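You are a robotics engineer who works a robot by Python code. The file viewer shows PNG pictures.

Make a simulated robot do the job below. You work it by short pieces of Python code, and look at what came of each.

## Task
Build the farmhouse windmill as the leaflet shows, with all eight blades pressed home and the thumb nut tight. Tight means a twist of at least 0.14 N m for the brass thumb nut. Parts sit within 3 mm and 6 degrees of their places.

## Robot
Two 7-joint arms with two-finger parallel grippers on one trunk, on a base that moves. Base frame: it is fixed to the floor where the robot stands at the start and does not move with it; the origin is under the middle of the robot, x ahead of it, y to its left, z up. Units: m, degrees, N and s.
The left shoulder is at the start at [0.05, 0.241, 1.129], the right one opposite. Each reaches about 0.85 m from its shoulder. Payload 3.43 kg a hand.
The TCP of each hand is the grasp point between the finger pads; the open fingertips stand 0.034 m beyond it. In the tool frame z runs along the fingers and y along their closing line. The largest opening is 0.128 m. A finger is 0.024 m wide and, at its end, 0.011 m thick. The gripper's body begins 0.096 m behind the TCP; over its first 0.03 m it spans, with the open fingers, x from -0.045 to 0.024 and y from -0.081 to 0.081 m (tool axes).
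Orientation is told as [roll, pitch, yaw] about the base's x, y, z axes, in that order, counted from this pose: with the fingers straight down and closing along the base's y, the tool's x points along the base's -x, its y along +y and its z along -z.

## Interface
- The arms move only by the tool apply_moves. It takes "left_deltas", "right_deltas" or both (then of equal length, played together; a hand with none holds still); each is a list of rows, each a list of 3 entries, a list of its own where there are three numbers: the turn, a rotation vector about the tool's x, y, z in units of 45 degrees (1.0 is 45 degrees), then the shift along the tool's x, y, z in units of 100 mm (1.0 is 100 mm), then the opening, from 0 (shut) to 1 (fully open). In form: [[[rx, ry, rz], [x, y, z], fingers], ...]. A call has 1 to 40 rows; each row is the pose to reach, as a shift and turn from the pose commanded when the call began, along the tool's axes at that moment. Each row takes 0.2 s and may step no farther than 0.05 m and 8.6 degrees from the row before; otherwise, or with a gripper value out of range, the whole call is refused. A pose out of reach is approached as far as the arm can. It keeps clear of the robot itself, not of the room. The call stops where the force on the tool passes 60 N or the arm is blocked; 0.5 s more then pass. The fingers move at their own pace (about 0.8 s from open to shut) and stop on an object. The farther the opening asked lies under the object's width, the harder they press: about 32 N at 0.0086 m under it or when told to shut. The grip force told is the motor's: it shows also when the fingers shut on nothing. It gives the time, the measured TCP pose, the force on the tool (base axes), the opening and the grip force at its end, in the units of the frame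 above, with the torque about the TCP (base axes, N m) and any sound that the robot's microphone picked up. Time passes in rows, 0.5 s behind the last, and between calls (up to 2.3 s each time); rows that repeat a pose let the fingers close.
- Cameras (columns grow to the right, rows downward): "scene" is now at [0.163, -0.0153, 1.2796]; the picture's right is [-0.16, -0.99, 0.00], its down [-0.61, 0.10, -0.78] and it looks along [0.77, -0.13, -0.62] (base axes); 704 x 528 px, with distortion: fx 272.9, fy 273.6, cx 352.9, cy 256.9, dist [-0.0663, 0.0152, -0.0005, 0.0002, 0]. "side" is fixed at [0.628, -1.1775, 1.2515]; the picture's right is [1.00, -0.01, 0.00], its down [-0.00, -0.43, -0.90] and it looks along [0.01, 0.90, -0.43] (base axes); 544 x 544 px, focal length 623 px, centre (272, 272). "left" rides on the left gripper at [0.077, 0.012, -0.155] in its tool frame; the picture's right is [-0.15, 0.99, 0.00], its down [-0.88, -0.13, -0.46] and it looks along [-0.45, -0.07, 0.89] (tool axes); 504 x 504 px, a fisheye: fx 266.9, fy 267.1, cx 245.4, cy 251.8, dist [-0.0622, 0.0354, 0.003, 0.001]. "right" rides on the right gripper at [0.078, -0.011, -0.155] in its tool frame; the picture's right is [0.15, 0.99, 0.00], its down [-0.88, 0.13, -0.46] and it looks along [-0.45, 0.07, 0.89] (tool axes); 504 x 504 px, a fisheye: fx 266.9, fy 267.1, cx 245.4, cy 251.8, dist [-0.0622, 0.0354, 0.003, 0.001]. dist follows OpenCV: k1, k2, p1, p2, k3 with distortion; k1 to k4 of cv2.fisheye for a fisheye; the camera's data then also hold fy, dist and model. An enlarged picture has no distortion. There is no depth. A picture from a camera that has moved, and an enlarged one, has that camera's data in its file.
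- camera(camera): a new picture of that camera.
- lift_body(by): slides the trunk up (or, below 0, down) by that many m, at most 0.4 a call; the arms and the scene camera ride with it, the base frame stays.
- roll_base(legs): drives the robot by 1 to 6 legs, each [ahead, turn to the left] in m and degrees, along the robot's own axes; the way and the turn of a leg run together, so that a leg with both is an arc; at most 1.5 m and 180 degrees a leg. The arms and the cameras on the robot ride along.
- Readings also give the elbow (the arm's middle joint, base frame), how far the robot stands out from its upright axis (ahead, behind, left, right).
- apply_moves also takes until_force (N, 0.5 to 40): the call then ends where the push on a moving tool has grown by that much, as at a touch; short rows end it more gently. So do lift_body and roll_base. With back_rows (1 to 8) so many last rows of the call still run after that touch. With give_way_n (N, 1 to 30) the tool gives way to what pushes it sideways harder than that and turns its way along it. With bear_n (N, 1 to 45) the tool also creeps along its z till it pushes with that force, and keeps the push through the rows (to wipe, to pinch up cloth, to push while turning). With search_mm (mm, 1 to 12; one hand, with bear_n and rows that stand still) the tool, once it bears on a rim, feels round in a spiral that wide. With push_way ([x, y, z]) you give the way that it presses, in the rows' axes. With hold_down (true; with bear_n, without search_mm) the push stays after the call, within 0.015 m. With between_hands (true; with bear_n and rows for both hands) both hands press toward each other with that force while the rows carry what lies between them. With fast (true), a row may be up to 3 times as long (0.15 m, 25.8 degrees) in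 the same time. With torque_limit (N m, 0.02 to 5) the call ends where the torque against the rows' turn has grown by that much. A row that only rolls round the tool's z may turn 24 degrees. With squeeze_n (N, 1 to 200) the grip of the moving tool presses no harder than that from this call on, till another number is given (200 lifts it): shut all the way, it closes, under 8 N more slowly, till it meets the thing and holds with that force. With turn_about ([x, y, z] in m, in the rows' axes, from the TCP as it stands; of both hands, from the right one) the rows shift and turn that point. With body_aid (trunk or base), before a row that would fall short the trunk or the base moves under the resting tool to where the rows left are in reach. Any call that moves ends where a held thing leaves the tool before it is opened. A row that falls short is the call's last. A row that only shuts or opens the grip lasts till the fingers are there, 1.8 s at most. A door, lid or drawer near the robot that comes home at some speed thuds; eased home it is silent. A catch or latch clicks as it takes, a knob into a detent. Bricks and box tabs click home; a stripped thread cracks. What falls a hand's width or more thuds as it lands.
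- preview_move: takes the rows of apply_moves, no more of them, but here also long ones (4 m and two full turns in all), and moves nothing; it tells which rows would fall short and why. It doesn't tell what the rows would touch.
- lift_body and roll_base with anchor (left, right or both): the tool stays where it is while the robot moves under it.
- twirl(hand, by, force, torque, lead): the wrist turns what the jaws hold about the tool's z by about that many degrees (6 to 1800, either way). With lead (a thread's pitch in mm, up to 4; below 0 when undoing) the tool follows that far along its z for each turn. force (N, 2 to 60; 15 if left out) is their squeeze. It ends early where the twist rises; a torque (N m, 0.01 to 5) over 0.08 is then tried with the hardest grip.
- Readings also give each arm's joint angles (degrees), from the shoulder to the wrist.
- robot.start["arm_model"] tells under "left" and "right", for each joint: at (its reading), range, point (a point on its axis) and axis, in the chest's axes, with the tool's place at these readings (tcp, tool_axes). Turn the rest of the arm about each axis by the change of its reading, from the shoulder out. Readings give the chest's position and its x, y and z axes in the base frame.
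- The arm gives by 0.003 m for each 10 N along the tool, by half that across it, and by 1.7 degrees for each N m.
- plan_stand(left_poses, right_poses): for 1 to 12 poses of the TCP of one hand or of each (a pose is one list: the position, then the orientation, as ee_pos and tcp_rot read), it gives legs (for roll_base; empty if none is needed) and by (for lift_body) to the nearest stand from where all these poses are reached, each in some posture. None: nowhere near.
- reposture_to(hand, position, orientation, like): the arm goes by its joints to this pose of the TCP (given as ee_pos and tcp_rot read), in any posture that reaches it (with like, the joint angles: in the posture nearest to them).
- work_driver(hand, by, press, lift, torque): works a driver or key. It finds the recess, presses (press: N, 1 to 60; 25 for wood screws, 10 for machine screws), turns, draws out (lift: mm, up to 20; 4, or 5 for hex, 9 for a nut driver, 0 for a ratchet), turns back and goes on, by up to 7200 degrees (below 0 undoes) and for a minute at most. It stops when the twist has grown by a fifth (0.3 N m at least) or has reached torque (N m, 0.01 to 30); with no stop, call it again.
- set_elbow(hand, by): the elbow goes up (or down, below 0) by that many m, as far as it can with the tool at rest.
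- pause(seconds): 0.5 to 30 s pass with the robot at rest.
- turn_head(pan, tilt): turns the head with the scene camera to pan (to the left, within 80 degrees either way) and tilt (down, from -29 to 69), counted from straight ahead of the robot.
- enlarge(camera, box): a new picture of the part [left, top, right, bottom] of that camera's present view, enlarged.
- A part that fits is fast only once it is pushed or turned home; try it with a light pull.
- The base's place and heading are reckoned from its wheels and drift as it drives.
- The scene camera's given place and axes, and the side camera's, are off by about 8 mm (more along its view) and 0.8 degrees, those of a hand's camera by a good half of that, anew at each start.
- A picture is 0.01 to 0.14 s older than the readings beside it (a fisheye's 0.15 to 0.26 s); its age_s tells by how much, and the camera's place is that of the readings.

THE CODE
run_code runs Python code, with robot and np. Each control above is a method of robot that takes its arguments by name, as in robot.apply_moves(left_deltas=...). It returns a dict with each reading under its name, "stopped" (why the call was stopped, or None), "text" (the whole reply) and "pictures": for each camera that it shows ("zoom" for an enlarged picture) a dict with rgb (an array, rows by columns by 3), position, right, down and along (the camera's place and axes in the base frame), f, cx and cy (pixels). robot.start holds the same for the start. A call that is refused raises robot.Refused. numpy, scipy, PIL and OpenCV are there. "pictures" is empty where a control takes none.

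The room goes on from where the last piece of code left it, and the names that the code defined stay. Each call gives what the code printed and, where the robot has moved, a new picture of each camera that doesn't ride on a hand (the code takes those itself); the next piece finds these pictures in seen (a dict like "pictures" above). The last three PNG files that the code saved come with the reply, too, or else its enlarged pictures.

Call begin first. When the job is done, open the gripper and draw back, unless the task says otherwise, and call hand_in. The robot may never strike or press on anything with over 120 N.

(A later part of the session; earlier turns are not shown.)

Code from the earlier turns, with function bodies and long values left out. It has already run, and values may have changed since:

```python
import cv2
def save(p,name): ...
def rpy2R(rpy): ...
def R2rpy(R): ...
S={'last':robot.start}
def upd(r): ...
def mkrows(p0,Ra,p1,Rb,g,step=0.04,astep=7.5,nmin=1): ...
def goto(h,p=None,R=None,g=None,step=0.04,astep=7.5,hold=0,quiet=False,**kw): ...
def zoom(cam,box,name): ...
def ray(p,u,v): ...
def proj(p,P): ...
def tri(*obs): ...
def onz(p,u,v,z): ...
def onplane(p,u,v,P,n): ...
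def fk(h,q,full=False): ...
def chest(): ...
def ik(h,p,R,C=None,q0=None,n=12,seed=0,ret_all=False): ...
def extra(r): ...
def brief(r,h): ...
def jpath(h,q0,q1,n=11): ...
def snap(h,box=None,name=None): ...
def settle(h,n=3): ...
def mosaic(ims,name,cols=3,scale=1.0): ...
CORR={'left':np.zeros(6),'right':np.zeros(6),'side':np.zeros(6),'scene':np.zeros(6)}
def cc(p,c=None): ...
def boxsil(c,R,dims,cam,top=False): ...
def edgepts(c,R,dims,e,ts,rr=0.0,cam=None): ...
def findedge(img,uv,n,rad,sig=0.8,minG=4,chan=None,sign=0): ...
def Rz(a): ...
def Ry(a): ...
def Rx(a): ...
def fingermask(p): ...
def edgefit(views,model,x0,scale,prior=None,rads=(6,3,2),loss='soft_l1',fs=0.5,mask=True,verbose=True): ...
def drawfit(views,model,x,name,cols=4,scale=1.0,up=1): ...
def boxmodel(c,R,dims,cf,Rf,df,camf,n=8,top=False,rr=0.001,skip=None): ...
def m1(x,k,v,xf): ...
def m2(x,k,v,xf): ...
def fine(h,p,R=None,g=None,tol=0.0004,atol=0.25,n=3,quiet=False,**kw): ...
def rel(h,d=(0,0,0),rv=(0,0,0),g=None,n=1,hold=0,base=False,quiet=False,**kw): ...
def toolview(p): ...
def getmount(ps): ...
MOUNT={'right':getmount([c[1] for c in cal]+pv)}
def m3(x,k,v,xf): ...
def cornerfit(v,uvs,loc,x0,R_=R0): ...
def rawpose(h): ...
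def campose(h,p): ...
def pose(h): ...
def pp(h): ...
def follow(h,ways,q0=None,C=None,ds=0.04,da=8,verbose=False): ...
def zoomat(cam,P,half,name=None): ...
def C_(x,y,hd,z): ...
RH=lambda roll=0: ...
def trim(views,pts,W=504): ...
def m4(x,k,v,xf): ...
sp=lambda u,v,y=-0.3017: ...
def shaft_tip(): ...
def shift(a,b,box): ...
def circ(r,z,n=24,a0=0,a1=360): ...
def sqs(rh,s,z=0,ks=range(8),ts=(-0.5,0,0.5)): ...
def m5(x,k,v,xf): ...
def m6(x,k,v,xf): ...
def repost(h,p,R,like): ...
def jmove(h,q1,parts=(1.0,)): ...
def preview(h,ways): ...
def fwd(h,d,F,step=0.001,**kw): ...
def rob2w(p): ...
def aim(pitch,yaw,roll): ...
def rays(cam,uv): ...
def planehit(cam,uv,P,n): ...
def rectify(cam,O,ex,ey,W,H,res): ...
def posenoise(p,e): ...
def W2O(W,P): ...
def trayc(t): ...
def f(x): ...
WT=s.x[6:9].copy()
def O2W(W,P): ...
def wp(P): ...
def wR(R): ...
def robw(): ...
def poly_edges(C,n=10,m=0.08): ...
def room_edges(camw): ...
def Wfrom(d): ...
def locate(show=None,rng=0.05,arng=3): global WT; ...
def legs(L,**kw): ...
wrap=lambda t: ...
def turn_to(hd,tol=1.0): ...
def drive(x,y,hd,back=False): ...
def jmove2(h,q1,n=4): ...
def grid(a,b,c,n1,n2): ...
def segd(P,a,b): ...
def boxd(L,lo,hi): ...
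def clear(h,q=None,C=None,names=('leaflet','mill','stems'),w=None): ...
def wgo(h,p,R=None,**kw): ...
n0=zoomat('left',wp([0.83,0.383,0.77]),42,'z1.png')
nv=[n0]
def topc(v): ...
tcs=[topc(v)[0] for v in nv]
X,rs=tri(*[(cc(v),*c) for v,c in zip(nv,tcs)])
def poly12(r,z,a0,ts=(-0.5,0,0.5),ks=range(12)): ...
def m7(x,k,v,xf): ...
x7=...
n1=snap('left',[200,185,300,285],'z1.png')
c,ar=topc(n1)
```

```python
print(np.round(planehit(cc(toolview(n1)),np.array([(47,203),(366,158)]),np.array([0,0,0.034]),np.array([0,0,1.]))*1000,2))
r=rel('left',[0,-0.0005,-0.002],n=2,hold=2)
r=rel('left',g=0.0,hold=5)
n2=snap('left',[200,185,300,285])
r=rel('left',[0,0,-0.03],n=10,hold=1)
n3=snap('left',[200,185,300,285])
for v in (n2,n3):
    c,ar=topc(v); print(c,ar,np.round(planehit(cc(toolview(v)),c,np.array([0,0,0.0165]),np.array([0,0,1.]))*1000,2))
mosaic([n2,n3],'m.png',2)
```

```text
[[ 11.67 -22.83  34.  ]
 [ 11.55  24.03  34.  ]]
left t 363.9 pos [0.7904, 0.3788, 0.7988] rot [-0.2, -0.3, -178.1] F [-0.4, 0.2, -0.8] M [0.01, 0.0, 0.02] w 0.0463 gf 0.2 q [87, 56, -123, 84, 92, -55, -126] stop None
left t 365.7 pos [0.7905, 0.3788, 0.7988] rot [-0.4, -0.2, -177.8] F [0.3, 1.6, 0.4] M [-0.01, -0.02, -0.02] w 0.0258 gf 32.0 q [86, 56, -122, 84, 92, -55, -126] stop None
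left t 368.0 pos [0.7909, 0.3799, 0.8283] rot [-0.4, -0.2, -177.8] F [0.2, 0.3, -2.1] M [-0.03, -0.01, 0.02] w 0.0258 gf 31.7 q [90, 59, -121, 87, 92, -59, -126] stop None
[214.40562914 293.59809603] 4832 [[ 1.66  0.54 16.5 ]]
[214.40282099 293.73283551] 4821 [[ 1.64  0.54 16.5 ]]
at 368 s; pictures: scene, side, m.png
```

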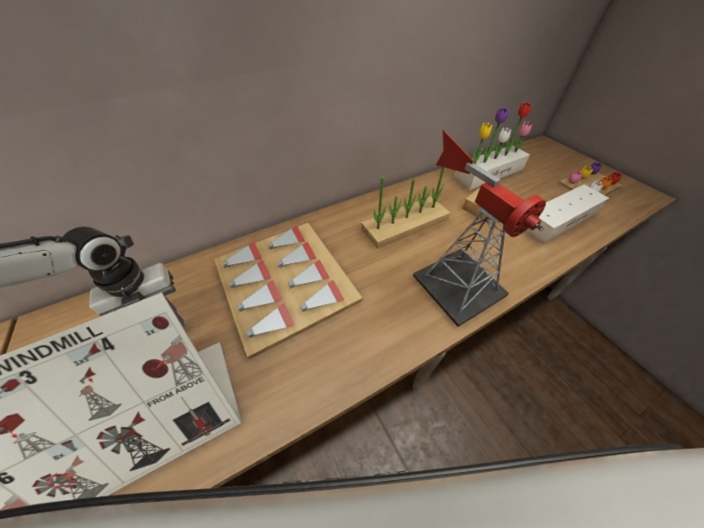

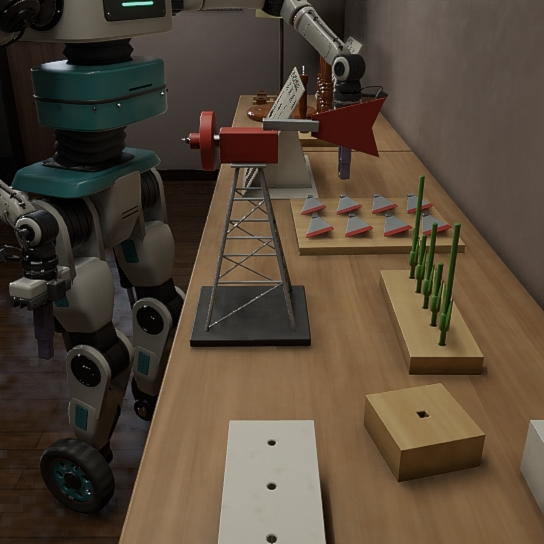

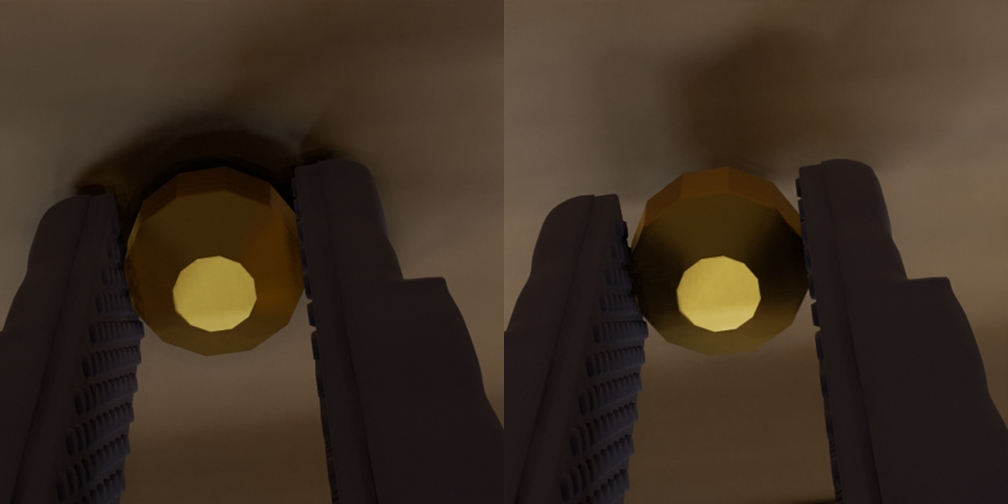

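```python
CORR['left'][:3]+=MOUNT['left'][1].T@np.array([0,-0.55,0])
r=wgo('left',[0.85,0.383,0.95],[0,0,-178],step=0.025); print(clear('left',names=('leaflet',)))
r=wgo('left',[0.84,0.33,1.12],[0,0,-150],step=0.03); print(clear('left',names=('leaflet',)))
r=goto('left',rob2w([0.42,0.18,1.14]),rpy2R([0,0,S['last']['robot x, y, heading'][2]-90])); print(clear('left'))
legs([[-0.27,0]]); print(robw())
drive(-0.25,-0.25,-20,back=True)
r=upd(robot.turn_head(pan=22,tilt=35))
locate('z1.png')
n4=snap('left',[200,185,300,285],'z2.png')
```

```text
left t 369.7 pos [0.8148, 0.3776, 0.9508] rot [-0.1, -0.1, -177.8] F [-0.1, 0.0, -0.8] M [0.02, 0.05, 0.0] w 0.0258 gf 31.5 q [102, 62, -115, 88, 96, -76, -129] stop None
{'leaflet': ('body', 0.087)}
left t 371.4 pos [0.8018, 0.3269, 1.1222] rot [0.2, 0.2, -149.1] F [0.4, 0.5, 0.2] M [0.01, -0.02, -0.01] w 0.0258 gf 31.9 q [121, 54, -112, 86, 107, -95, -96] stop None
{'leaflet': ('fing', 0.118)}
left t 372.9 pos [0.6672, 0.1992, 1.1358] rot [-0.1, -0.2, -114.7] F [0.5, -1.0, -0.1] M [-0.05, 0.05, -0.02] w 0.0258 gf 31.9 q [126, 41, -109, 105, 117, -89, -31] stop None
{'leaflet': ('fing', 0.113), 'mill': ('body', 0.386), 'stems': ('body', 0.439)}
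[-3.14418627e-03  3.33568949e-01 -2.49021558e+01]
drove to [ -0.246  -0.242 -19.702]
locate score 0.043 res 0.45 n 98/112 shift [ 0.0268 -0.0034  0.3074] robot [ -0.273  -0.233 -20.01 ] OK
at 390 s; pictures: scene, side, z1.png, z2.png
```

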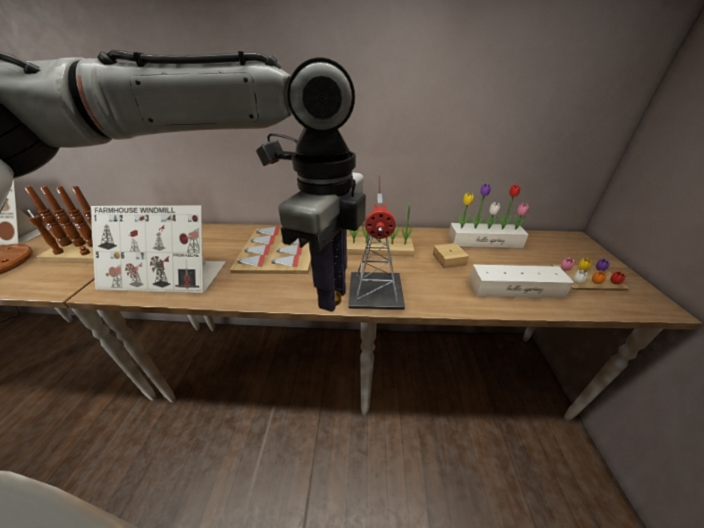

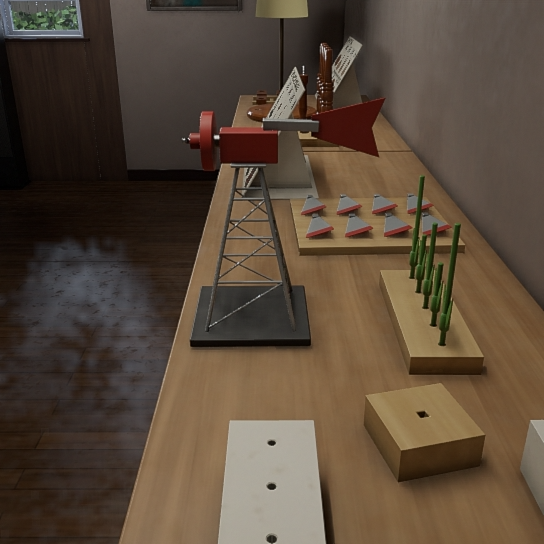

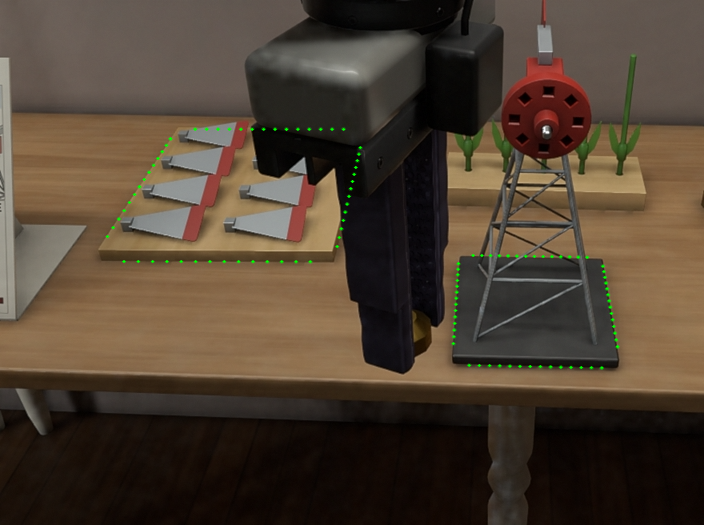

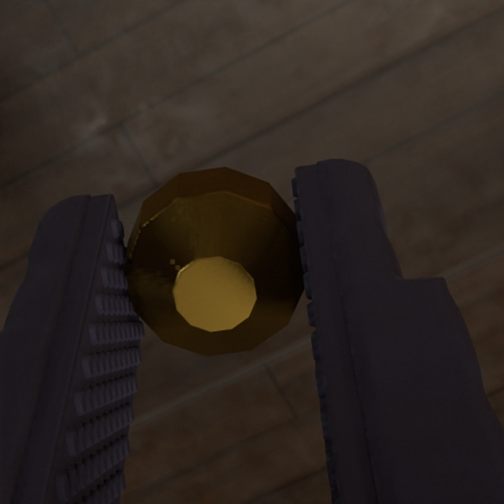

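```python
r=upd(robot.lift_body(by=-0.05)); print(r['chest position'])
HUBW=np.array([0.540,-0.3017,1.049])   # hub face centre, room frame (rough)
_=preview('left',[(wp([0.38,-0.30,1.05]),wR(RH(135)))])
r=wgo('left',[0.38,-0.30,1.05],RH(135),astep=6,hold=3); pp('left')
def hull_mask(m,cam,P):
    uv=proj(cam,P); uv=np.clip(uv,-3000,3000); cv2.fillConvexPoly(m,cv2.convexHull(uv.astype(np.float32)).astype(np.int32),1)
def boxpts(lo,hi): return np.array([[x,y,z] for x in(lo[0],hi[0]) for y in(lo[1],hi[1]) for z in(lo[2],hi[2])])
def fingermask(p):
    m=np.zeros(p['rgb'].shape[:2],np.uint8); cam=cc(toolview(p)); w=p.get('gw',0.05)/2
    for s in(-1,1):
        hull_mask(m,cam,boxpts([-.0125,s*(w-.001),-.005],[.0125,s*(w+.012),.0345]))
        hull_mask(m,cam,boxpts([-.0135,s*(w-.001),-.096],[.0135,s*(w+.018),.003]))
    hull_mask(m,cam,boxpts([-.03,-.081,-.11],[.024,.081,-.094]))
    for P in p.get('held',[]): hull_mask(m,cam,P)
    return cv2.dilate(m,np.ones((7,7),np.uint8))>0
_snap0=snap
HELD={'left':[],'right':[]}
def snap(h,box=None,name=None):
    p=_snap0(h,box,name)
    if h in HELD: p['gw']=S['last'][h+'_gripper_width']; p['held']=list(HELD[h])
    return p
HELD['left']=[np.r_[circ(0.0135,0.0235,12)[0],circ(0.0135,0.0335,12)[0],circ(0.0065,0.0175,12)[0]]+[0.001,0,0]]
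H0=np.array([[0,0,-1],[0,1,0],[1,0,0.]])   # hub axes (columns) for a hub facing -x
def hubR(x): return Rz(x[3])@Ry(x[4])@H0@Rz(x[5])
def hubparts(camh,boss=True,ks=range(8)):
    a=np.degrees(np.arctan2(camh[1],camh[0]))
    parts=[circ(0.0408,-0.0005,30,a+80,a+280),circ(0.0408,-0.0158,22,a-60,a+60) if np.hypot(camh[0],camh[1])>0.055 else circ(0.0408,-0.0005,22,a-60,a+60),sqs(0.029,0.0107,ks=ks)]
    if boss: parts.append(circ(0.0104,0.0193,16,a+95,a+265))
    P=np.concatenate([p[0] for p in parts]); T=np.concatenate([p[1] for p in parts])
    # hidden by the boss / nut?
    keep=np.ones(len(P),bool)
    for hh,rr in ((0.008,0.012),(0.019,0.012))+(() if boss else ((0.024,0.0145),(0.033,0.0145),(0.039,0.008))):
        q=P+(camh-P)*((hh-P[:,2])/(camh[2]-P[:,2]))[:,None]; keep&=(np.hypot(q[:,0],q[:,1])>rr)|(P[:,2]>0.01)
    return P[keep],T[keep]
def m8(x,k,v,xf):
    cam=cc(v); P,T=hubparts(hubR(xf).T@(cam['position']-xf[:3])); R=hubR(x)
    return cam,P@R.T+x[:3],T@R.T,dict(sig=0.8,minG=0.7)
hv1=zoomat('left',wp(HUBW),62); save(hv1,'z1.png'); print(proj(cc(hv1),wp(HUBW)))
```

```text
[-0.2783, -0.2525, 1.1814]
every row is in reach
left t 395.6 pos [0.3752, -0.311, 1.0503] rot [89.8, 45.1, -89.5] F [-0.6, -0.1, -0.2] M [0.03, -0.02, -0.01] w 0.0258 gf 31.7 q [104, 15, -132, 102, 14, -96, -5] stop None
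left cam-pose [ 0.3757 -0.3111  1.0502] [ 89.89  45.07 -89.54]
[[252.07460357 273.10516783]]
at 396 s; pictures: scene, side, z1.png
```

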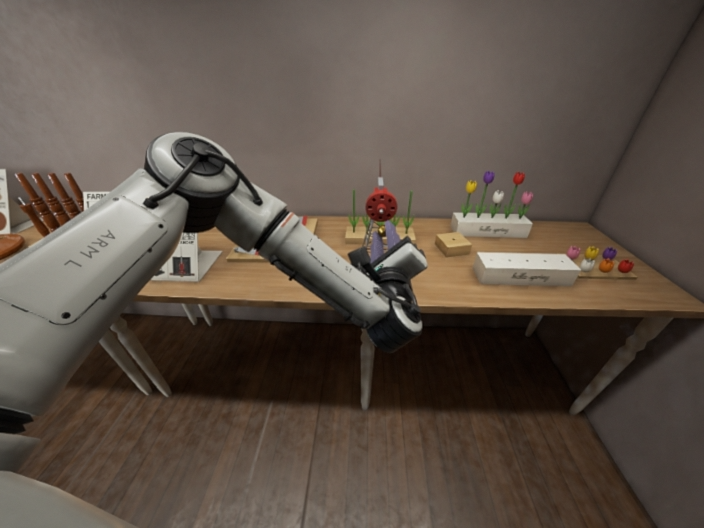

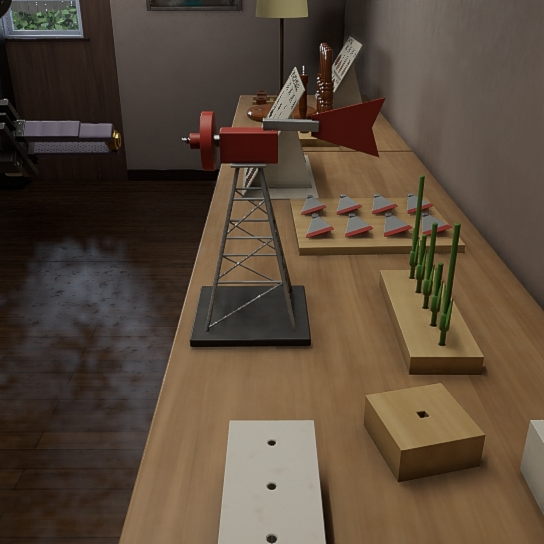

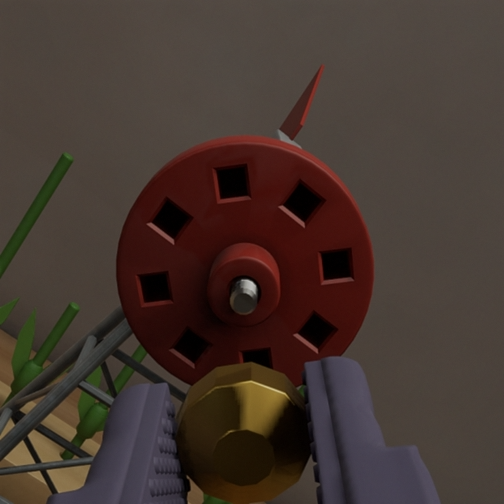

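```python
def hubparts(camh,boss=True,ks=range(8)):
    a=np.degrees(np.arctan2(camh[1],camh[0]))
    parts=[circ(HUBR,-0.0005,30,a+80,a+280),circ(HUBR,-0.0155,22,a-55,a+55) if np.hypot(camh[0],camh[1])>0.06 else circ(HUBR,-0.0005,0),sqs(HUBH,HUBS,z=-0.0012,ks=ks)]
    P=np.concatenate([p[0] for p in parts]); T=np.concatenate([p[1] for p in parts]); kind=np.concatenate([np.full(len(p[0]),i) for i,p in enumerate(parts)])
    keep=np.ones(len(P),bool)
    for hh,rr in ((0.008,0.012),(0.019,0.012))+(((0.03,0.005),) if boss else ((0.024,0.0145),(0.033,0.0145),(0.039,0.008))):
        q=P+(camh-P)*((hh-P[:,2])/(camh[2]-P[:,2]))[:,None]; keep&=(np.hypot(q[:,0],q[:,1])>rr)
    return P[keep],T[keep],kind[keep]
HUBR,HUBH,HUBS=0.0408,0.029,0.0084
def hubimg(v):
    im=v['rgb'].astype(float); q=dict(v)
    q['rgb']=np.stack([40*np.log(im[...,0]+6),60*(np.log(im[...,0]+6)-np.log(im[...,1]+6))+60,im[...,2]*0],2); return q
OPT=[dict(chan=[0,1,0],sig=0.8,minG=2),dict(chan=[0,1,0],sig=0.8,minG=2),dict(chan=[1,0,0],sig=0.7,minG=3)]
def m8(x,k,v,xf):
    cam=cc(v); P,T,kind=hubparts(hubR(xf).T@(cam['position']-xf[:3]),boss=not NUTON); R=hubR(x)
    return cam,P@R.T+x[:3],T@R.T,[OPT[i] for i in kind]
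NUTON=False
def hubfit(views,x0,rads=(10,5,3,2),pr=(0.5,0.5),show=None,verbose=False):
    x0=np.array(x0,float)
    x=edgefit([hubimg(v) for v in views],m8,x0,[1e-3]*3+[1]*3,rads=rads,prior=lambda x:np.array([(x[3]-x0[3])*pr[0],(x[4]-x0[4])*pr[1]]),verbose=verbose)
    if show: drawfit(views,m8,x,show,len(views))
    return x,np.median(np.abs(S['fit'].fun)),len(S['fit'].fun)
xh,res,n=hubfit([hv1],np.r_[wp(HUBW),WT[2],0,0],show='z1.png',verbose=True); print(np.round(xh,4),res,n,O2W(WT,xh[:3]),WT)
```

```text
rad 10 n [129] med|res| 0.29
rad 5 n [128] med|res| 0.23
rad 3 n [126] med|res| 0.23
rad 2 n [126] med|res| 0.21
[ 0.5377 -0.3109  1.0462 -0.5591 -0.3169 -1.2351] 0.21389248909469133 128 [[ 0.54136179 -0.30075515  1.04617516]] [-0.00678375 -0.01596754  0.60959556]
at 396 s; pictures: z1.png
```

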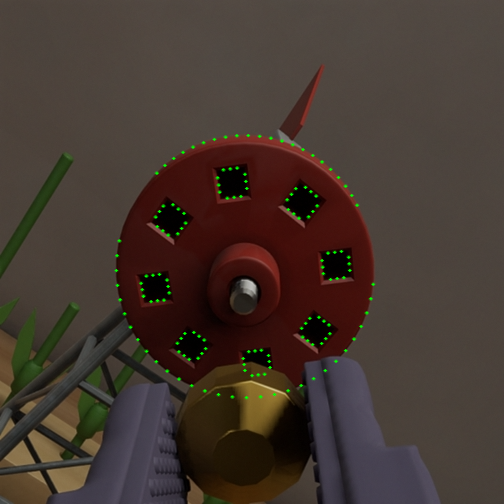

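```python
def hub_in_tool(x,v):
    """hub pose seen in view v, in that view's tool frame"""
    return v['tR'].T@(x[:3]-v['tp']), v['tR'].T@hubR(x)
AX=Rz(0.85)
Rn=AX@RH(-15)
tipp=xh[:3]-AX[:,0]*0.0305
T=tipp-Rn@np.array([0.001,0,0.0373+0.025])
r=goto('left',T+[-0.02,0,0],AX@RH(60),hold=0)
r=goto('left',T,Rn,hold=3); pp('left')
hv2=zoomat('left',xh[:3],68)
xh2,res,n=hubfit([hv2],np.r_[xh[:3],0.85,0,xh[5]],pr=(2,2),show='z1.png'); print(np.round(xh2,4),res,n)
c,R=hub_in_tool(xh2,hv2); print('tip in tool',np.round((c+R[:,2]*0.0305)*1000,2),np.round(R[:,2],4))
s1=zoomat('side',[0.495,-0.31,1.045],48,'z2.png')
```

```text
left t 398.3 pos [0.4261, -0.3109, 1.0471] rot [90.3, -30.0, -89.5] F [0.8, -0.3, -0.2] M [0.02, 0.02, 0.02] w 0.0258 gf 32.1 q [85, 25, -108, 91, -6, -89, 50] stop None
left t 401.0 pos [0.4439, -0.3128, 1.0481] rot [-89.5, -75.2, 90.6] F [0.3, 0.5, -1.1] M [-0.03, 0.04, -0.01] w 0.0258 gf 32.6 q [70, 26, -86, 87, -19, -82, 110] stop None
left cam-pose [ 0.4441 -0.3119  1.0474] [-89.35 -75.23  90.44]
[ 0.5376 -0.3102  1.0489 -0.2391  0.4443 -1.393 ] 0.19133377655870853 89
tip in tool [-2.04  0.21 63.01] [-0.0105  0.0209 -0.9997]
at 401 s; pictures: scene, side, z1.png, z2.png
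```

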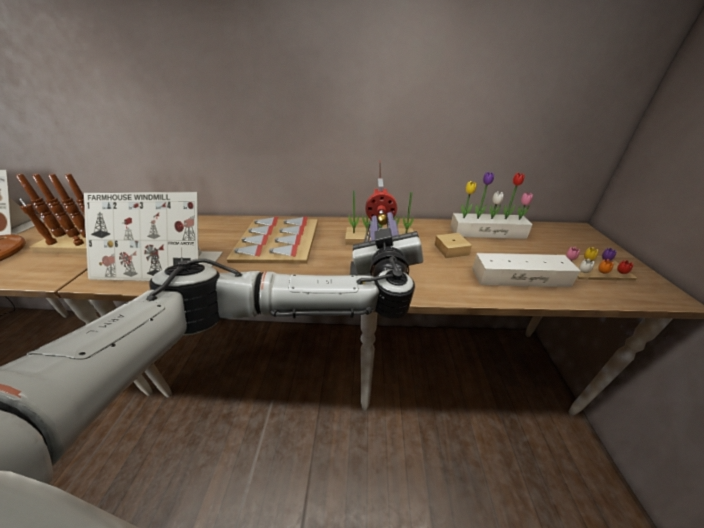

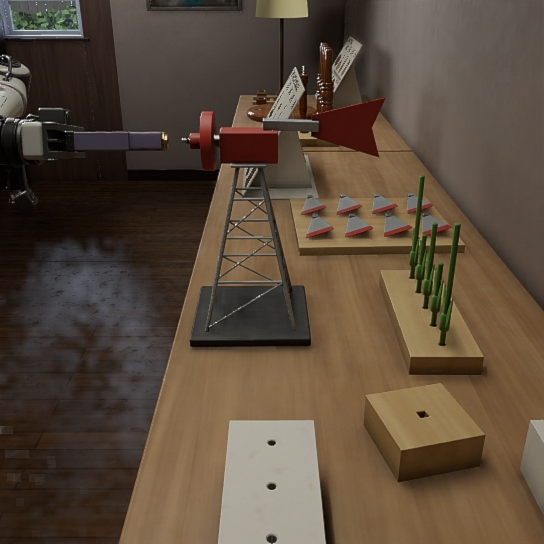

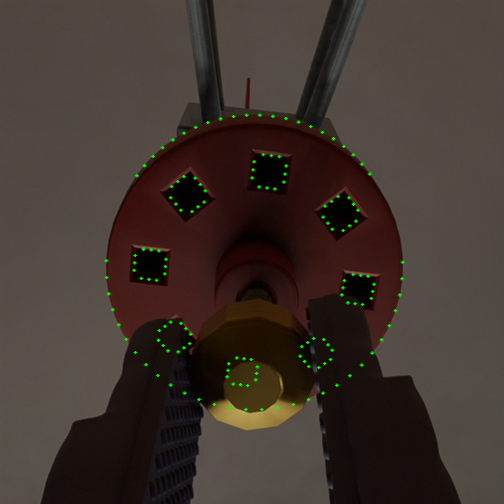

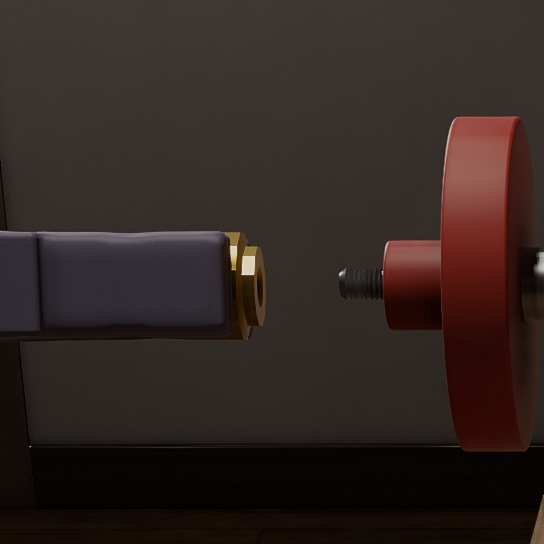

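```python
r=rel('left',Rn@np.array([0,0.0002,0.015])+[0,0,0.0007],base=True,n=5,hold=3); pp('left')
s1=zoomat('side',[0.505,-0.31,1.045],45)
hv3=zoomat('left',xh[:3],72)
xh3,res,n=hubfit([hv3],np.r_[xh[:3],0.85,0,xh[5]],pr=(5,5)); print(np.round(xh3,4),res,n)
c,R=hub_in_tool(xh3,hv3); print('face in tool',np.round(c*1000,2),np.round(R[:,2],4))
r=fwd('left',0.010,2.5,step=0.0005); pp('left')
s2=zoomat('side',[0.505,-0.31,1.045],45); mosaic([s1,s2],'m.png',2)
```

```text
left t 402.7 pos [0.4593, -0.3122, 1.0492] rot [-89.6, -75.2, 90.8] F [-0.2, 0.3, -0.4] M [0.01, 0.05, 0.0] w 0.0258 gf 32.3 q [70, 25, -85, 84, -18, -80, 110] stop None
left cam-pose [ 0.4596 -0.3112  1.0471] [-89.46 -75.24  90.52]
[ 0.5369 -0.3097  1.0473 -0.0657  0.3109 -1.2394] 0.2094102446479717 87
face in tool [-4.100e-01  5.000e-02  7.732e+01] [-0.0079  0.0179 -0.9998]
left t 406.9 pos [0.4688, -0.3133, 1.0484] rot [-89.4, -75.3, 90.4] F [-0.6, -0.5, -1.7] M [0.04, 0.03, 0.0] w 0.0258 gf 32.2 q [72, 24, -86, 82, -17, -78, 111] stop None
left cam-pose [ 0.4678 -0.3121  1.0482] [-88.95 -75.27  90.09]
at 407 s; pictures: scene, side, m.png
```

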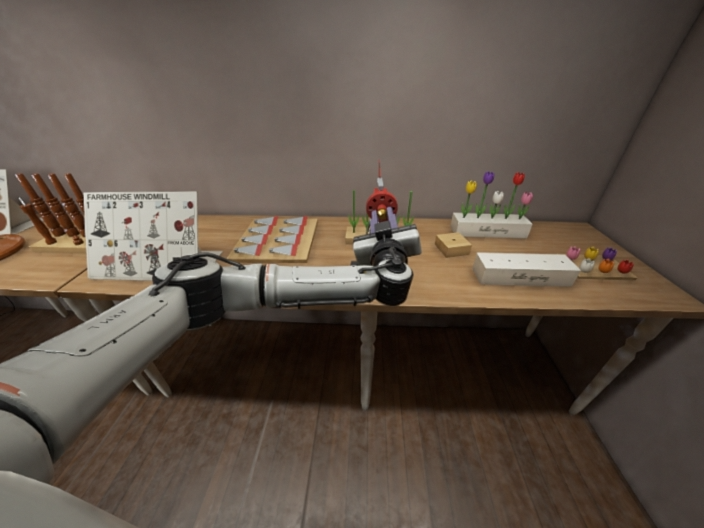

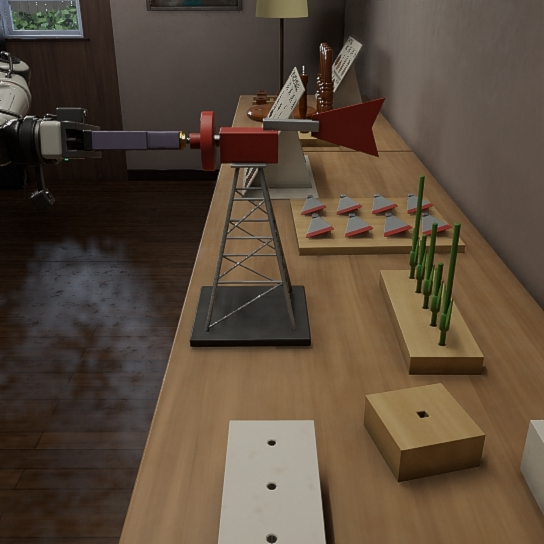

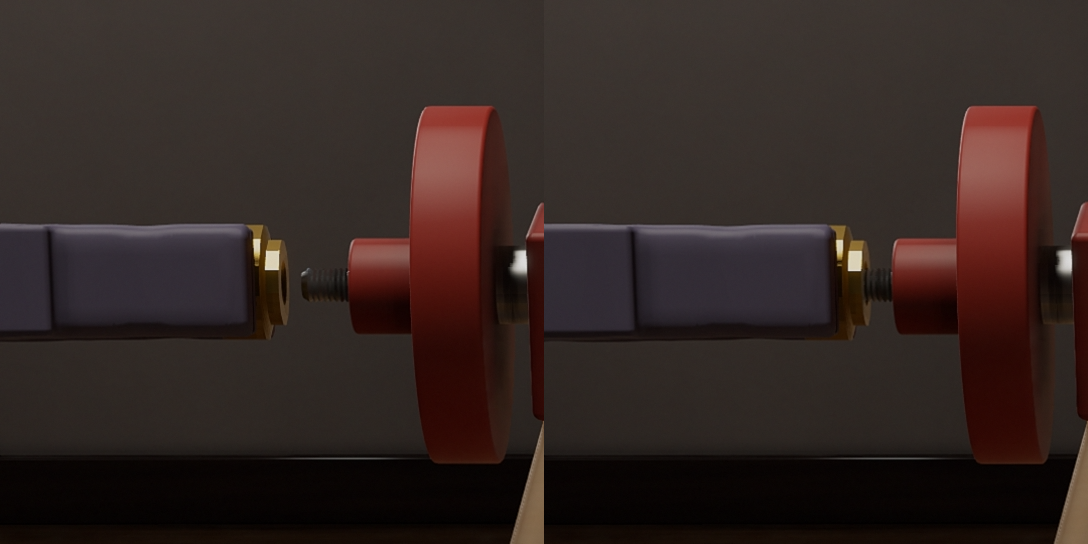

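```python
r=fwd('left',0.005,3,step=0.0005); pp('left')
s2=zoomat('side',[0.505,-0.31,1.045],45,'z1.png')
```

```text
left t 408.8 pos [0.4695, -0.3124, 1.0483] rot [-89.9, -75.3, 90.6] F [-1.1, -0.1, -1.1] M [0.02, -0.01, -0.07] w 0.0258 gf 31.7 q [72, 24, -86, 81, -18, -78, 112] stop stopped in row 6 (left hand): the force on the tool changed by as much as was asked; the commanded pose now lies on the row's line, as far along as the tool got stopped in row 6 (left hand): the force on the tool changed by as much as was asked; the commanded pose now lies on the row's line, as far along as the tool got
left cam-pose [ 0.4695 -0.3121  1.0487] [-89.6  -75.33  90.5 ]
at 409 s; pictures: scene, side, z1.png
```

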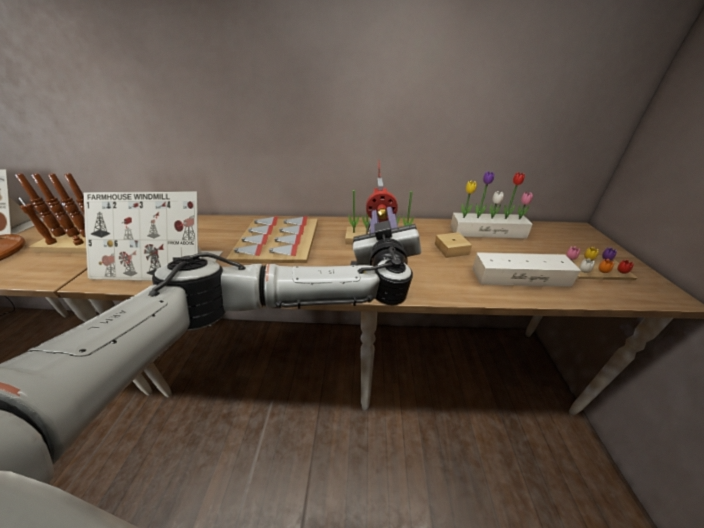

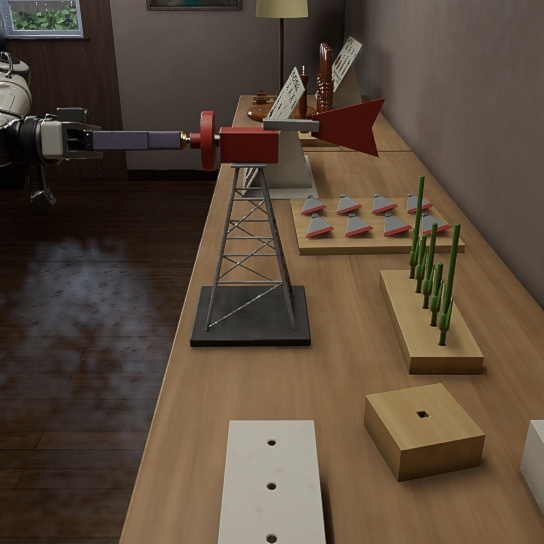

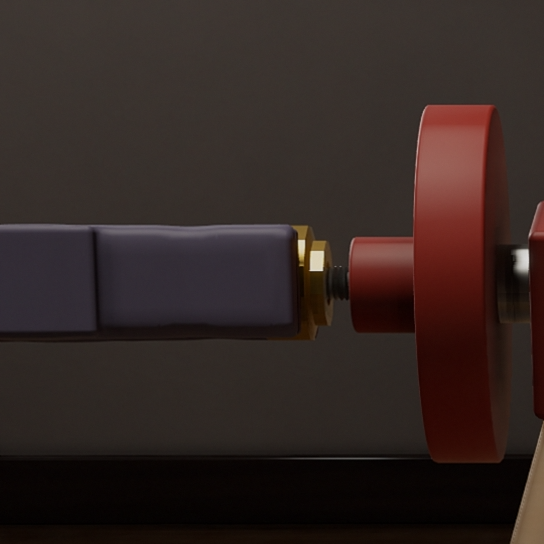

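```python
def gapnut(name=None):
    s=snap('side',[165,110,225,170],name); return s
g0=gapnut()
for k in range(2):
    r=rel('left',[0,0,0],[0,0,120],n=16,hold=1,bear_n=3,torque_limit=0.1,turn_about=[0.001,0,0]); pp('left')
    if r['stopped']: break
g1=gapnut(); mosaic([g0,g1],'m.png',2)
```

```text
left t 412.4 pos [0.4699, -0.3129, 1.0479] rot [89.9, 15.4, -89.1] F [-3.4, 0.2, -0.6] M [-0.03, -0.01, -0.01] w 0.0258 gf 31.9 q [89, 21, -114, 81, -1, -80, 9] stop None
left cam-pose [ 0.4709 -0.3132  1.0489] [ 89.9   15.44 -89.  ]
left t 416.1 pos [0.4706, -0.3134, 1.0479] rot [-89.6, 44.7, 91.2] F [-4.0, -1.5, -1.5] M [-0.05, 0.05, -0.14] w 0.0258 gf 32.2 q [106, 9, -143, 81, 20, -76, -90] stop None
left cam-pose [ 0.4705 -0.3113  1.0484] [-89.63  44.51  91.08]
at 416 s; pictures: scene, side, m.png
```

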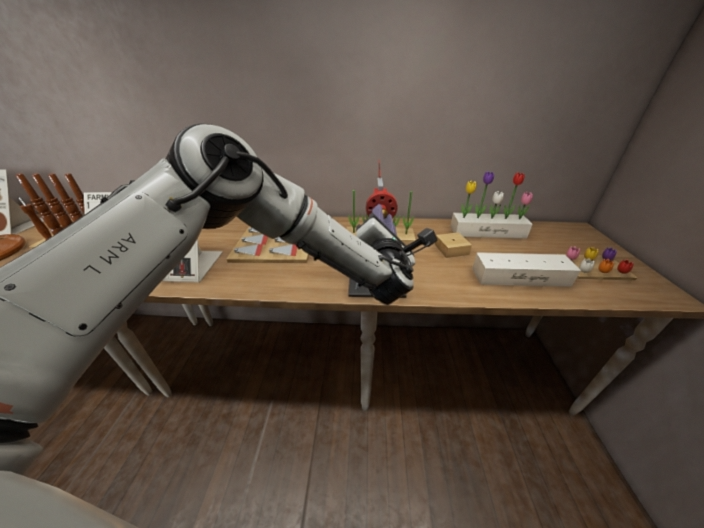

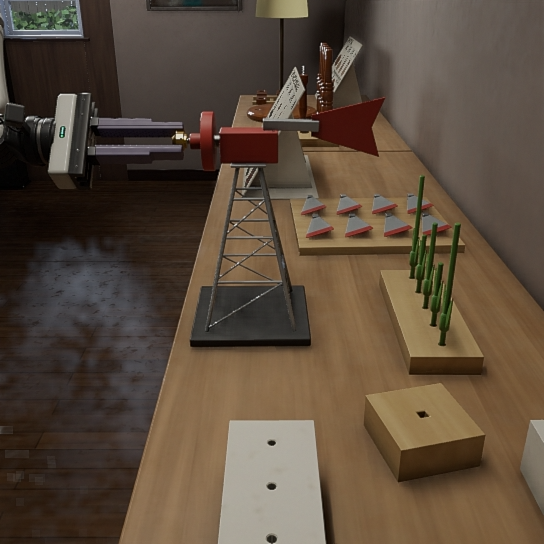

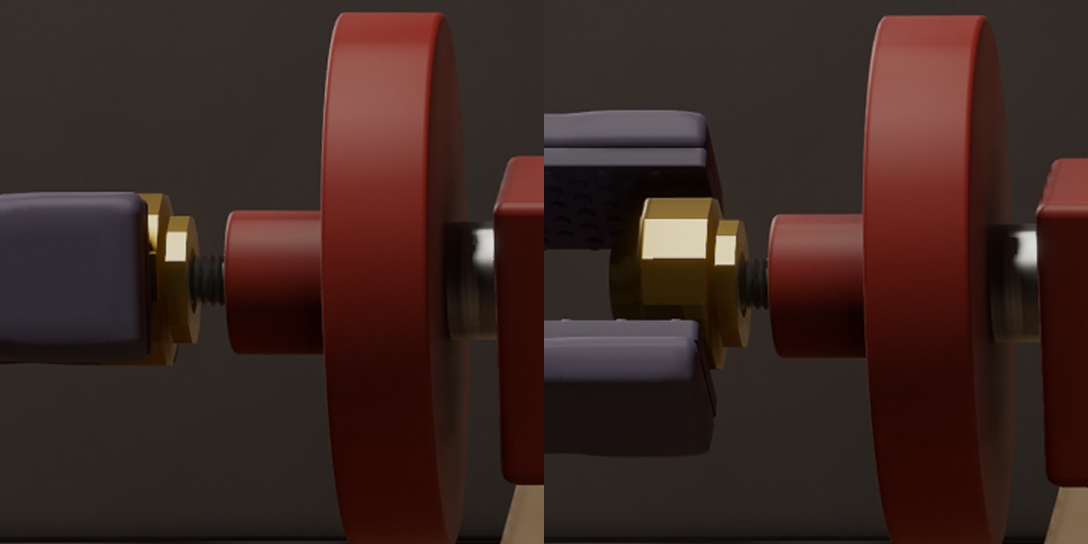

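```python
r=rel('left',[0,0,0],[0,0,45],n=6,hold=1,bear_n=3,torque_limit=0.1,turn_about=[0.001,0,0])
for k in range(3):
    r=rel('left',[0,0,-0.001],n=2,hold=4)
    if r['left_force'][0]>1.8: break
g2=gapnut('z1.png')
```

```text
left t 417.8 pos [0.4715, -0.3115, 1.0496] rot [-89.7, -0.2, 91.1] F [-2.6, -1.2, -0.6] M [-0.02, -0.06, -0.04] w 0.0258 gf 32.0 q [108, 6, -148, 81, 23, -75, -131] stop None
left t 419.0 pos [0.4715, -0.3114, 1.0495] rot [-89.8, -0.3, 91.1] F [-1.4, -0.7, -0.7] M [0.04, -0.01, 0.01] w 0.0258 gf 32.6 q [106, 8, -144, 81, 20, -77, -134] stop None
left t 420.3 pos [0.4712, -0.3113, 1.0498] rot [-89.7, -0.2, 91.1] F [0.7, 0.5, -2.4] M [-0.02, 0.02, -0.04] w 0.0258 gf 31.7 q [105, 10, -141, 81, 18, -78, -137] stop None
left t 421.6 pos [0.4712, -0.3114, 1.0499] rot [-89.6, -0.1, 91.1] F [1.5, -0.4, -1.9] M [0.01, 0.06, -0.03] w 0.0258 gf 31.9 q [104, 12, -137, 82, 16, -78, -140] stop None
at 422 s; pictures: scene, side, z1.png
```

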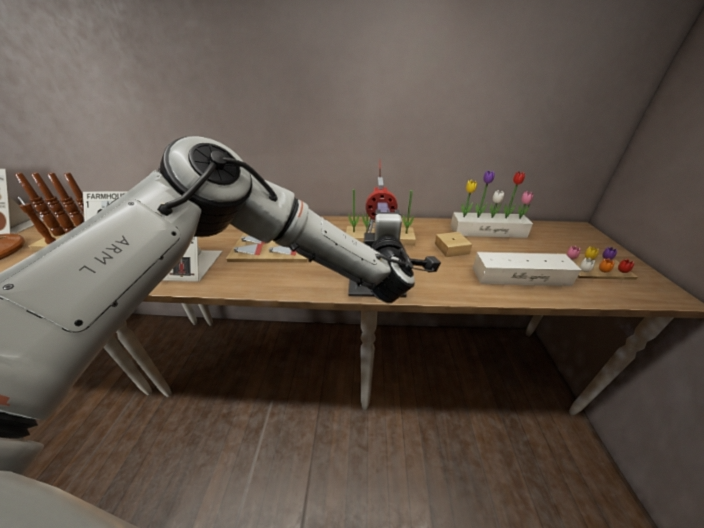

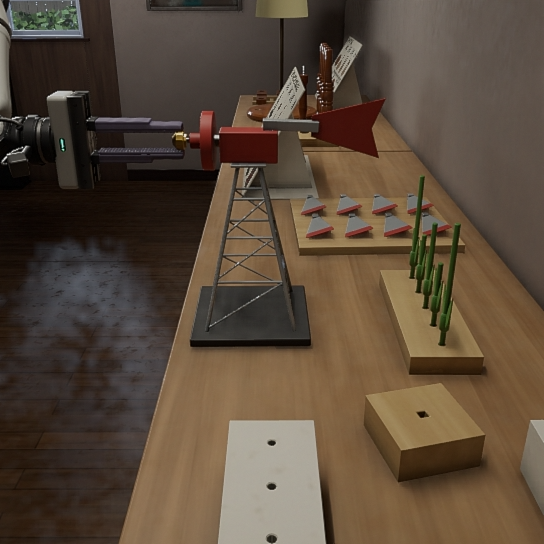

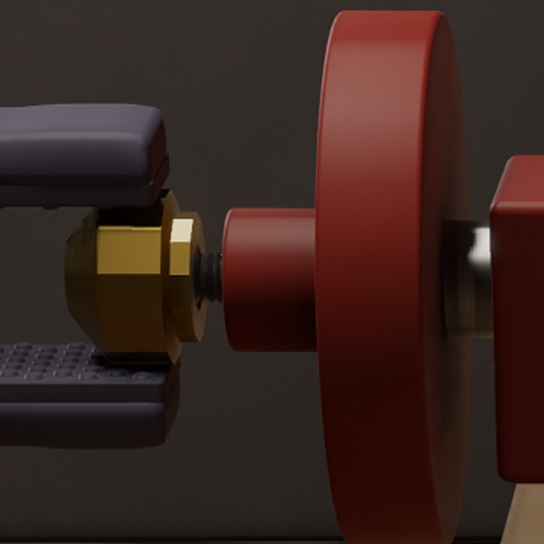

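```python
r=rel('left',[0,0,0.001],n=1,hold=1)
r=rel('left',g=0.29,hold=4)
r=rel('left',[0.001,0,0],n=1,hold=1)
r=rel('left',[0,0,0],[0,0,-180],n=16,hold=2); pp('left')
r=upd(robot.twirl(hand='left',by=720,force=15,torque=0.18,lead=1.25)); brief(r,'left'); pp('left')
g3=gapnut('z1.png')
```

```text
left t 422.1 pos [0.4712, -0.3115, 1.0496] rot [-89.8, -0.1, 91.1] F [0.2, 0.4, -1.5] M [-0.04, -0.02, 0.01] w 0.0258 gf 32.3 q [102, 13, -135, 81, 14, -79, -141] stop None
left t 423.7 pos [0.4712, -0.3115, 1.0496] rot [-89.8, -0.1, 91.3] F [0.0, 0.0, -0.2] M [-0.01, -0.01, 0.0] w 0.0366 gf 0.1 q [102, 13, -135, 81, 14, -79, -141] stop None
left t 424.3 pos [0.47, -0.3128, 1.049] rot [-89.8, -0.1, 91.3] F [-0.5, -0.2, 0.0] M [0.0, -0.01, 0.01] w 0.0366 gf 0.0 q [101, 14, -133, 81, 13, -79, -142] stop None
left t 429.6 pos [0.47, -0.3132, 1.0491] rot [89.9, -0.2, -88.8] F [0.3, 0.3, -0.1] M [0.0, 0.01, 0.03] w 0.0366 gf 0.1 q [66, 24, -78, 81, -22, -76, 2] stop None
left cam-pose [ 0.4711 -0.3117  1.0486] [ 89.93  -0.11 -88.86]
left t 469.9 pos [0.4729, -0.3118, 1.0483] rot [-90.3, 0.0, 90.6] F [0.7, 0.1, 0.2] M [-0.01, -0.01, 0.0] w 0.0411 gf 0.1 q [79, 24, -98, 81, -12, -79, -166] stop None fingers rolled: 720.0 strokes: 5
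left cam-pose [ 0.4724 -0.3105  1.0488] [-90.38  -0.    90.7 ]
at 470 s; pictures: scene, side, z1.png
```

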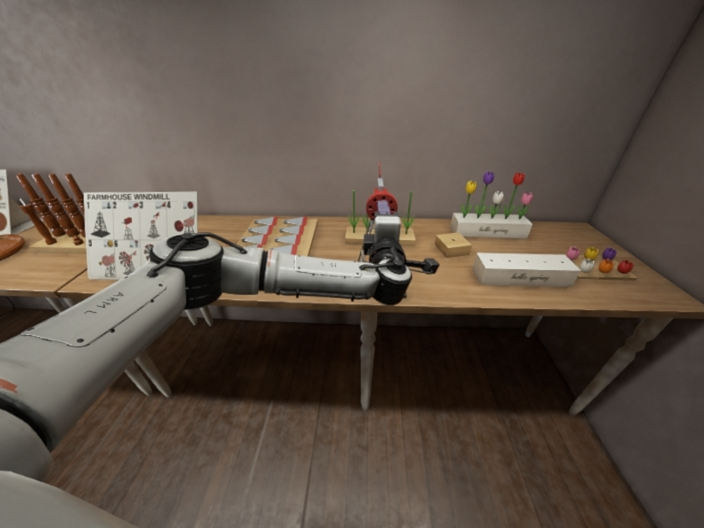

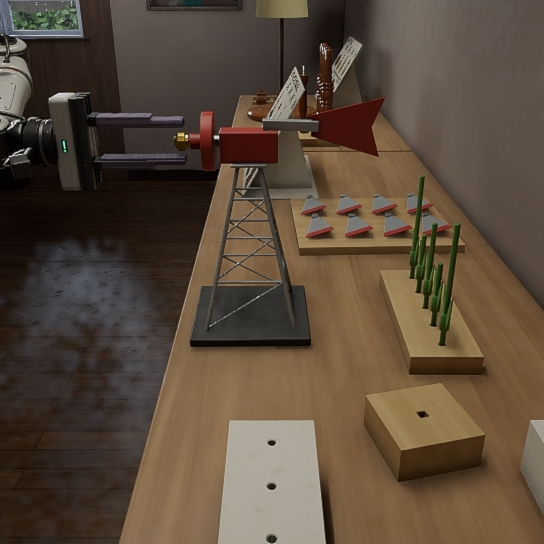

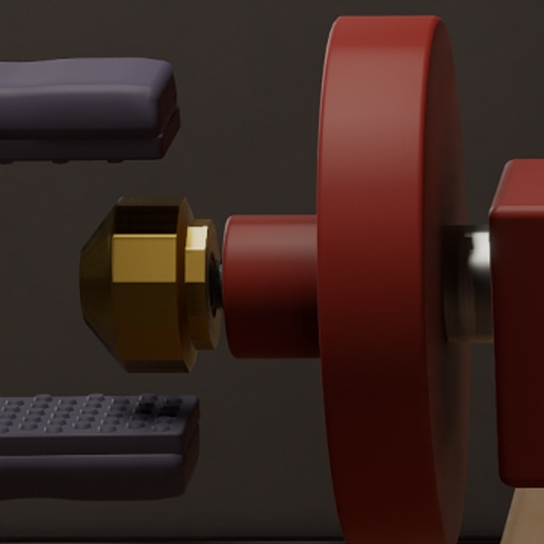

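```python
r=upd(robot.twirl(hand='left',by=900,force=15,torque=0.19,lead=1.25)); brief(r,'left'); pp('left')
g3=gapnut('z1.png')
hv4=snap('left',[165,150,335,320],'z2.png')
```

```text
left t 514.9 pos [0.4739, -0.3124, 1.0478] rot [91.5, 79.4, -87.9] F [0.4, 0.5, -0.1] M [0.01, 0.04, -0.02] w 0.041 gf 0.0 q [64, 23, -76, 80, -24, -74, -78] stop the twist at the wrist rose to the torque asked for fingers rolled: 435.0 strokes: 5 stopped: the twist at the wrist rose to the torque asked for
left cam-pose [ 0.4749 -0.3139  1.047 ] [ 91.65  79.39 -87.72]
at 515 s; pictures: scene, side, z1.png, z2.png
```

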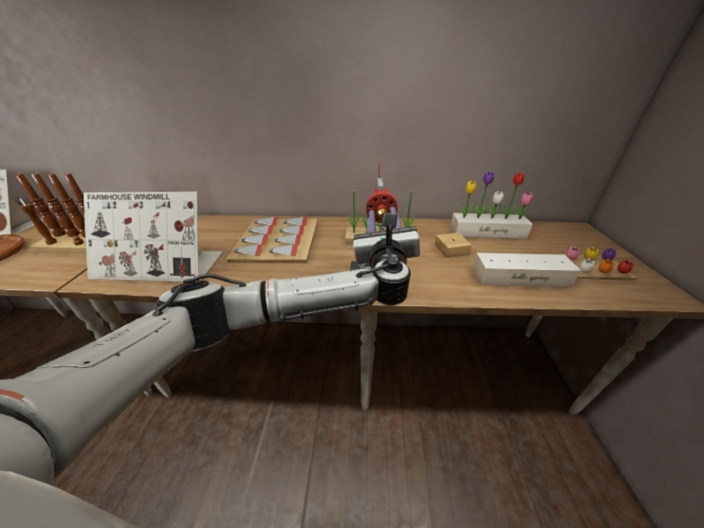

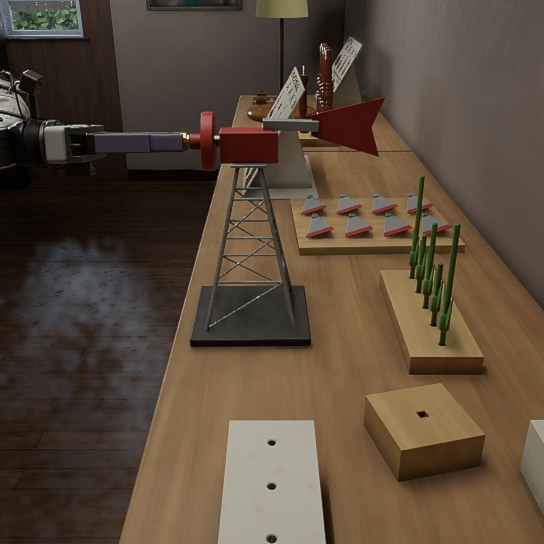

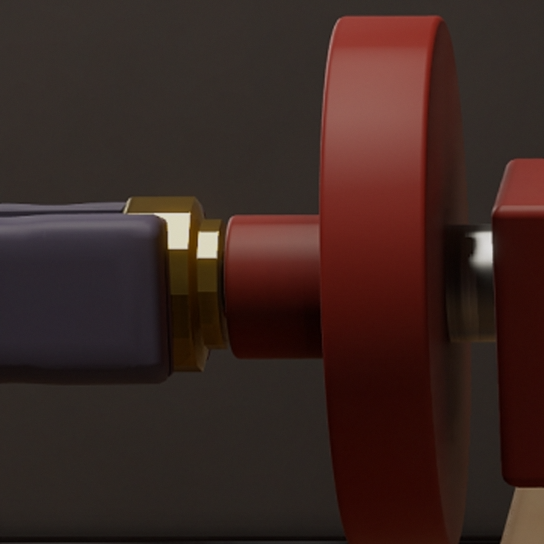

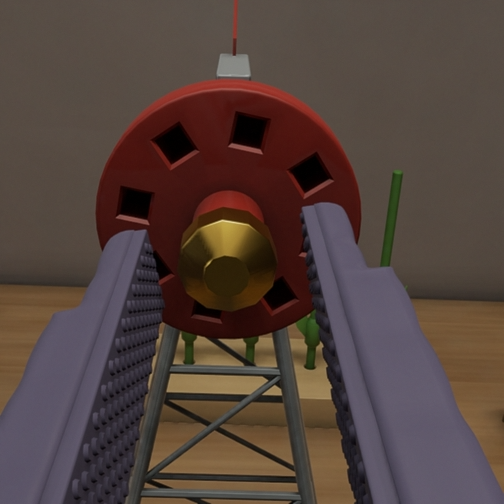

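```python
HELD['left']=[]
NUTON=True
r=upd(robot.pause(seconds=3)); M0=np.array(r['left_moment']); print('zero',M0,r['left_force'])
r=rel('left',g=0.0,hold=5)
r=upd(robot.pause(seconds=2)); print('gripped',r['left_moment'],r['left_force'],r['left_gripper_width'])
ga=gapnut(); tot=0
for k in range(20):
    st=0.5 if k<3 else 0.25
    r=rel('left',[0,0,0],[0,0,st],n=1,hold=8,quiet=True); tot+=st
    print(round(tot,2),r['left_moment'],r['left_force'],r['left_joint angles'][6])
    if r['left_moment'][0]<-0.19: break
r=upd(robot.pause(seconds=3)); print('held',r['left_moment'],r['left_force'])
gb=gapnut(); mosaic([ga,gb],'m.png',2,0.7)
```

```text
zero [-0.01  0.02  0.01] [-0.5, 0.3, 0.1]
left t 519.9 pos [0.474, -0.3123, 1.0478] rot [91.4, 79.4, -87.9] F [0.2, -0.3, 1.1] M [-0.02, 0.0, 0.01] w 0.0257 gf 32.8 q [64, 23, -76, 80, -24, -74, -78] stop None
gripped [-0.02, 0.04, 0.0] [0.5, -0.2, -0.9] 0.0257
0.5 [-0.01, 0.06, -0.02] [-0.7, 0.5, -0.6] -79.1
1.0 [-0.04, 0.08, 0.02] [-3.2, 0.5, -0.5] -79.1
1.5 [-0.06, 0.09, -0.05] [-1.2, -0.2, 0.1] -79.7
1.75 [-0.08, -0.01, -0.04] [-0.4, -0.8, -0.7] -80.0
2.0 [-0.09, -0.06, -0.03] [-0.3, 0.2, 0.8] -80.0
2.25 [-0.14, 0.0, -0.13] [0.6, -2.1, -0.3] -80.1
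2.5 [-0.13, 0.01, -0.15] [0.6, -0.7, -0.2] -80.1
2.75 [-0.21, -0.01, -0.11] [-0.5, -1.7, 0.0] -80.5
held [-0.15, -0.01, -0.14] [0.9, -0.7, -0.8]
at 540 s; pictures: scene, side, m.png
```

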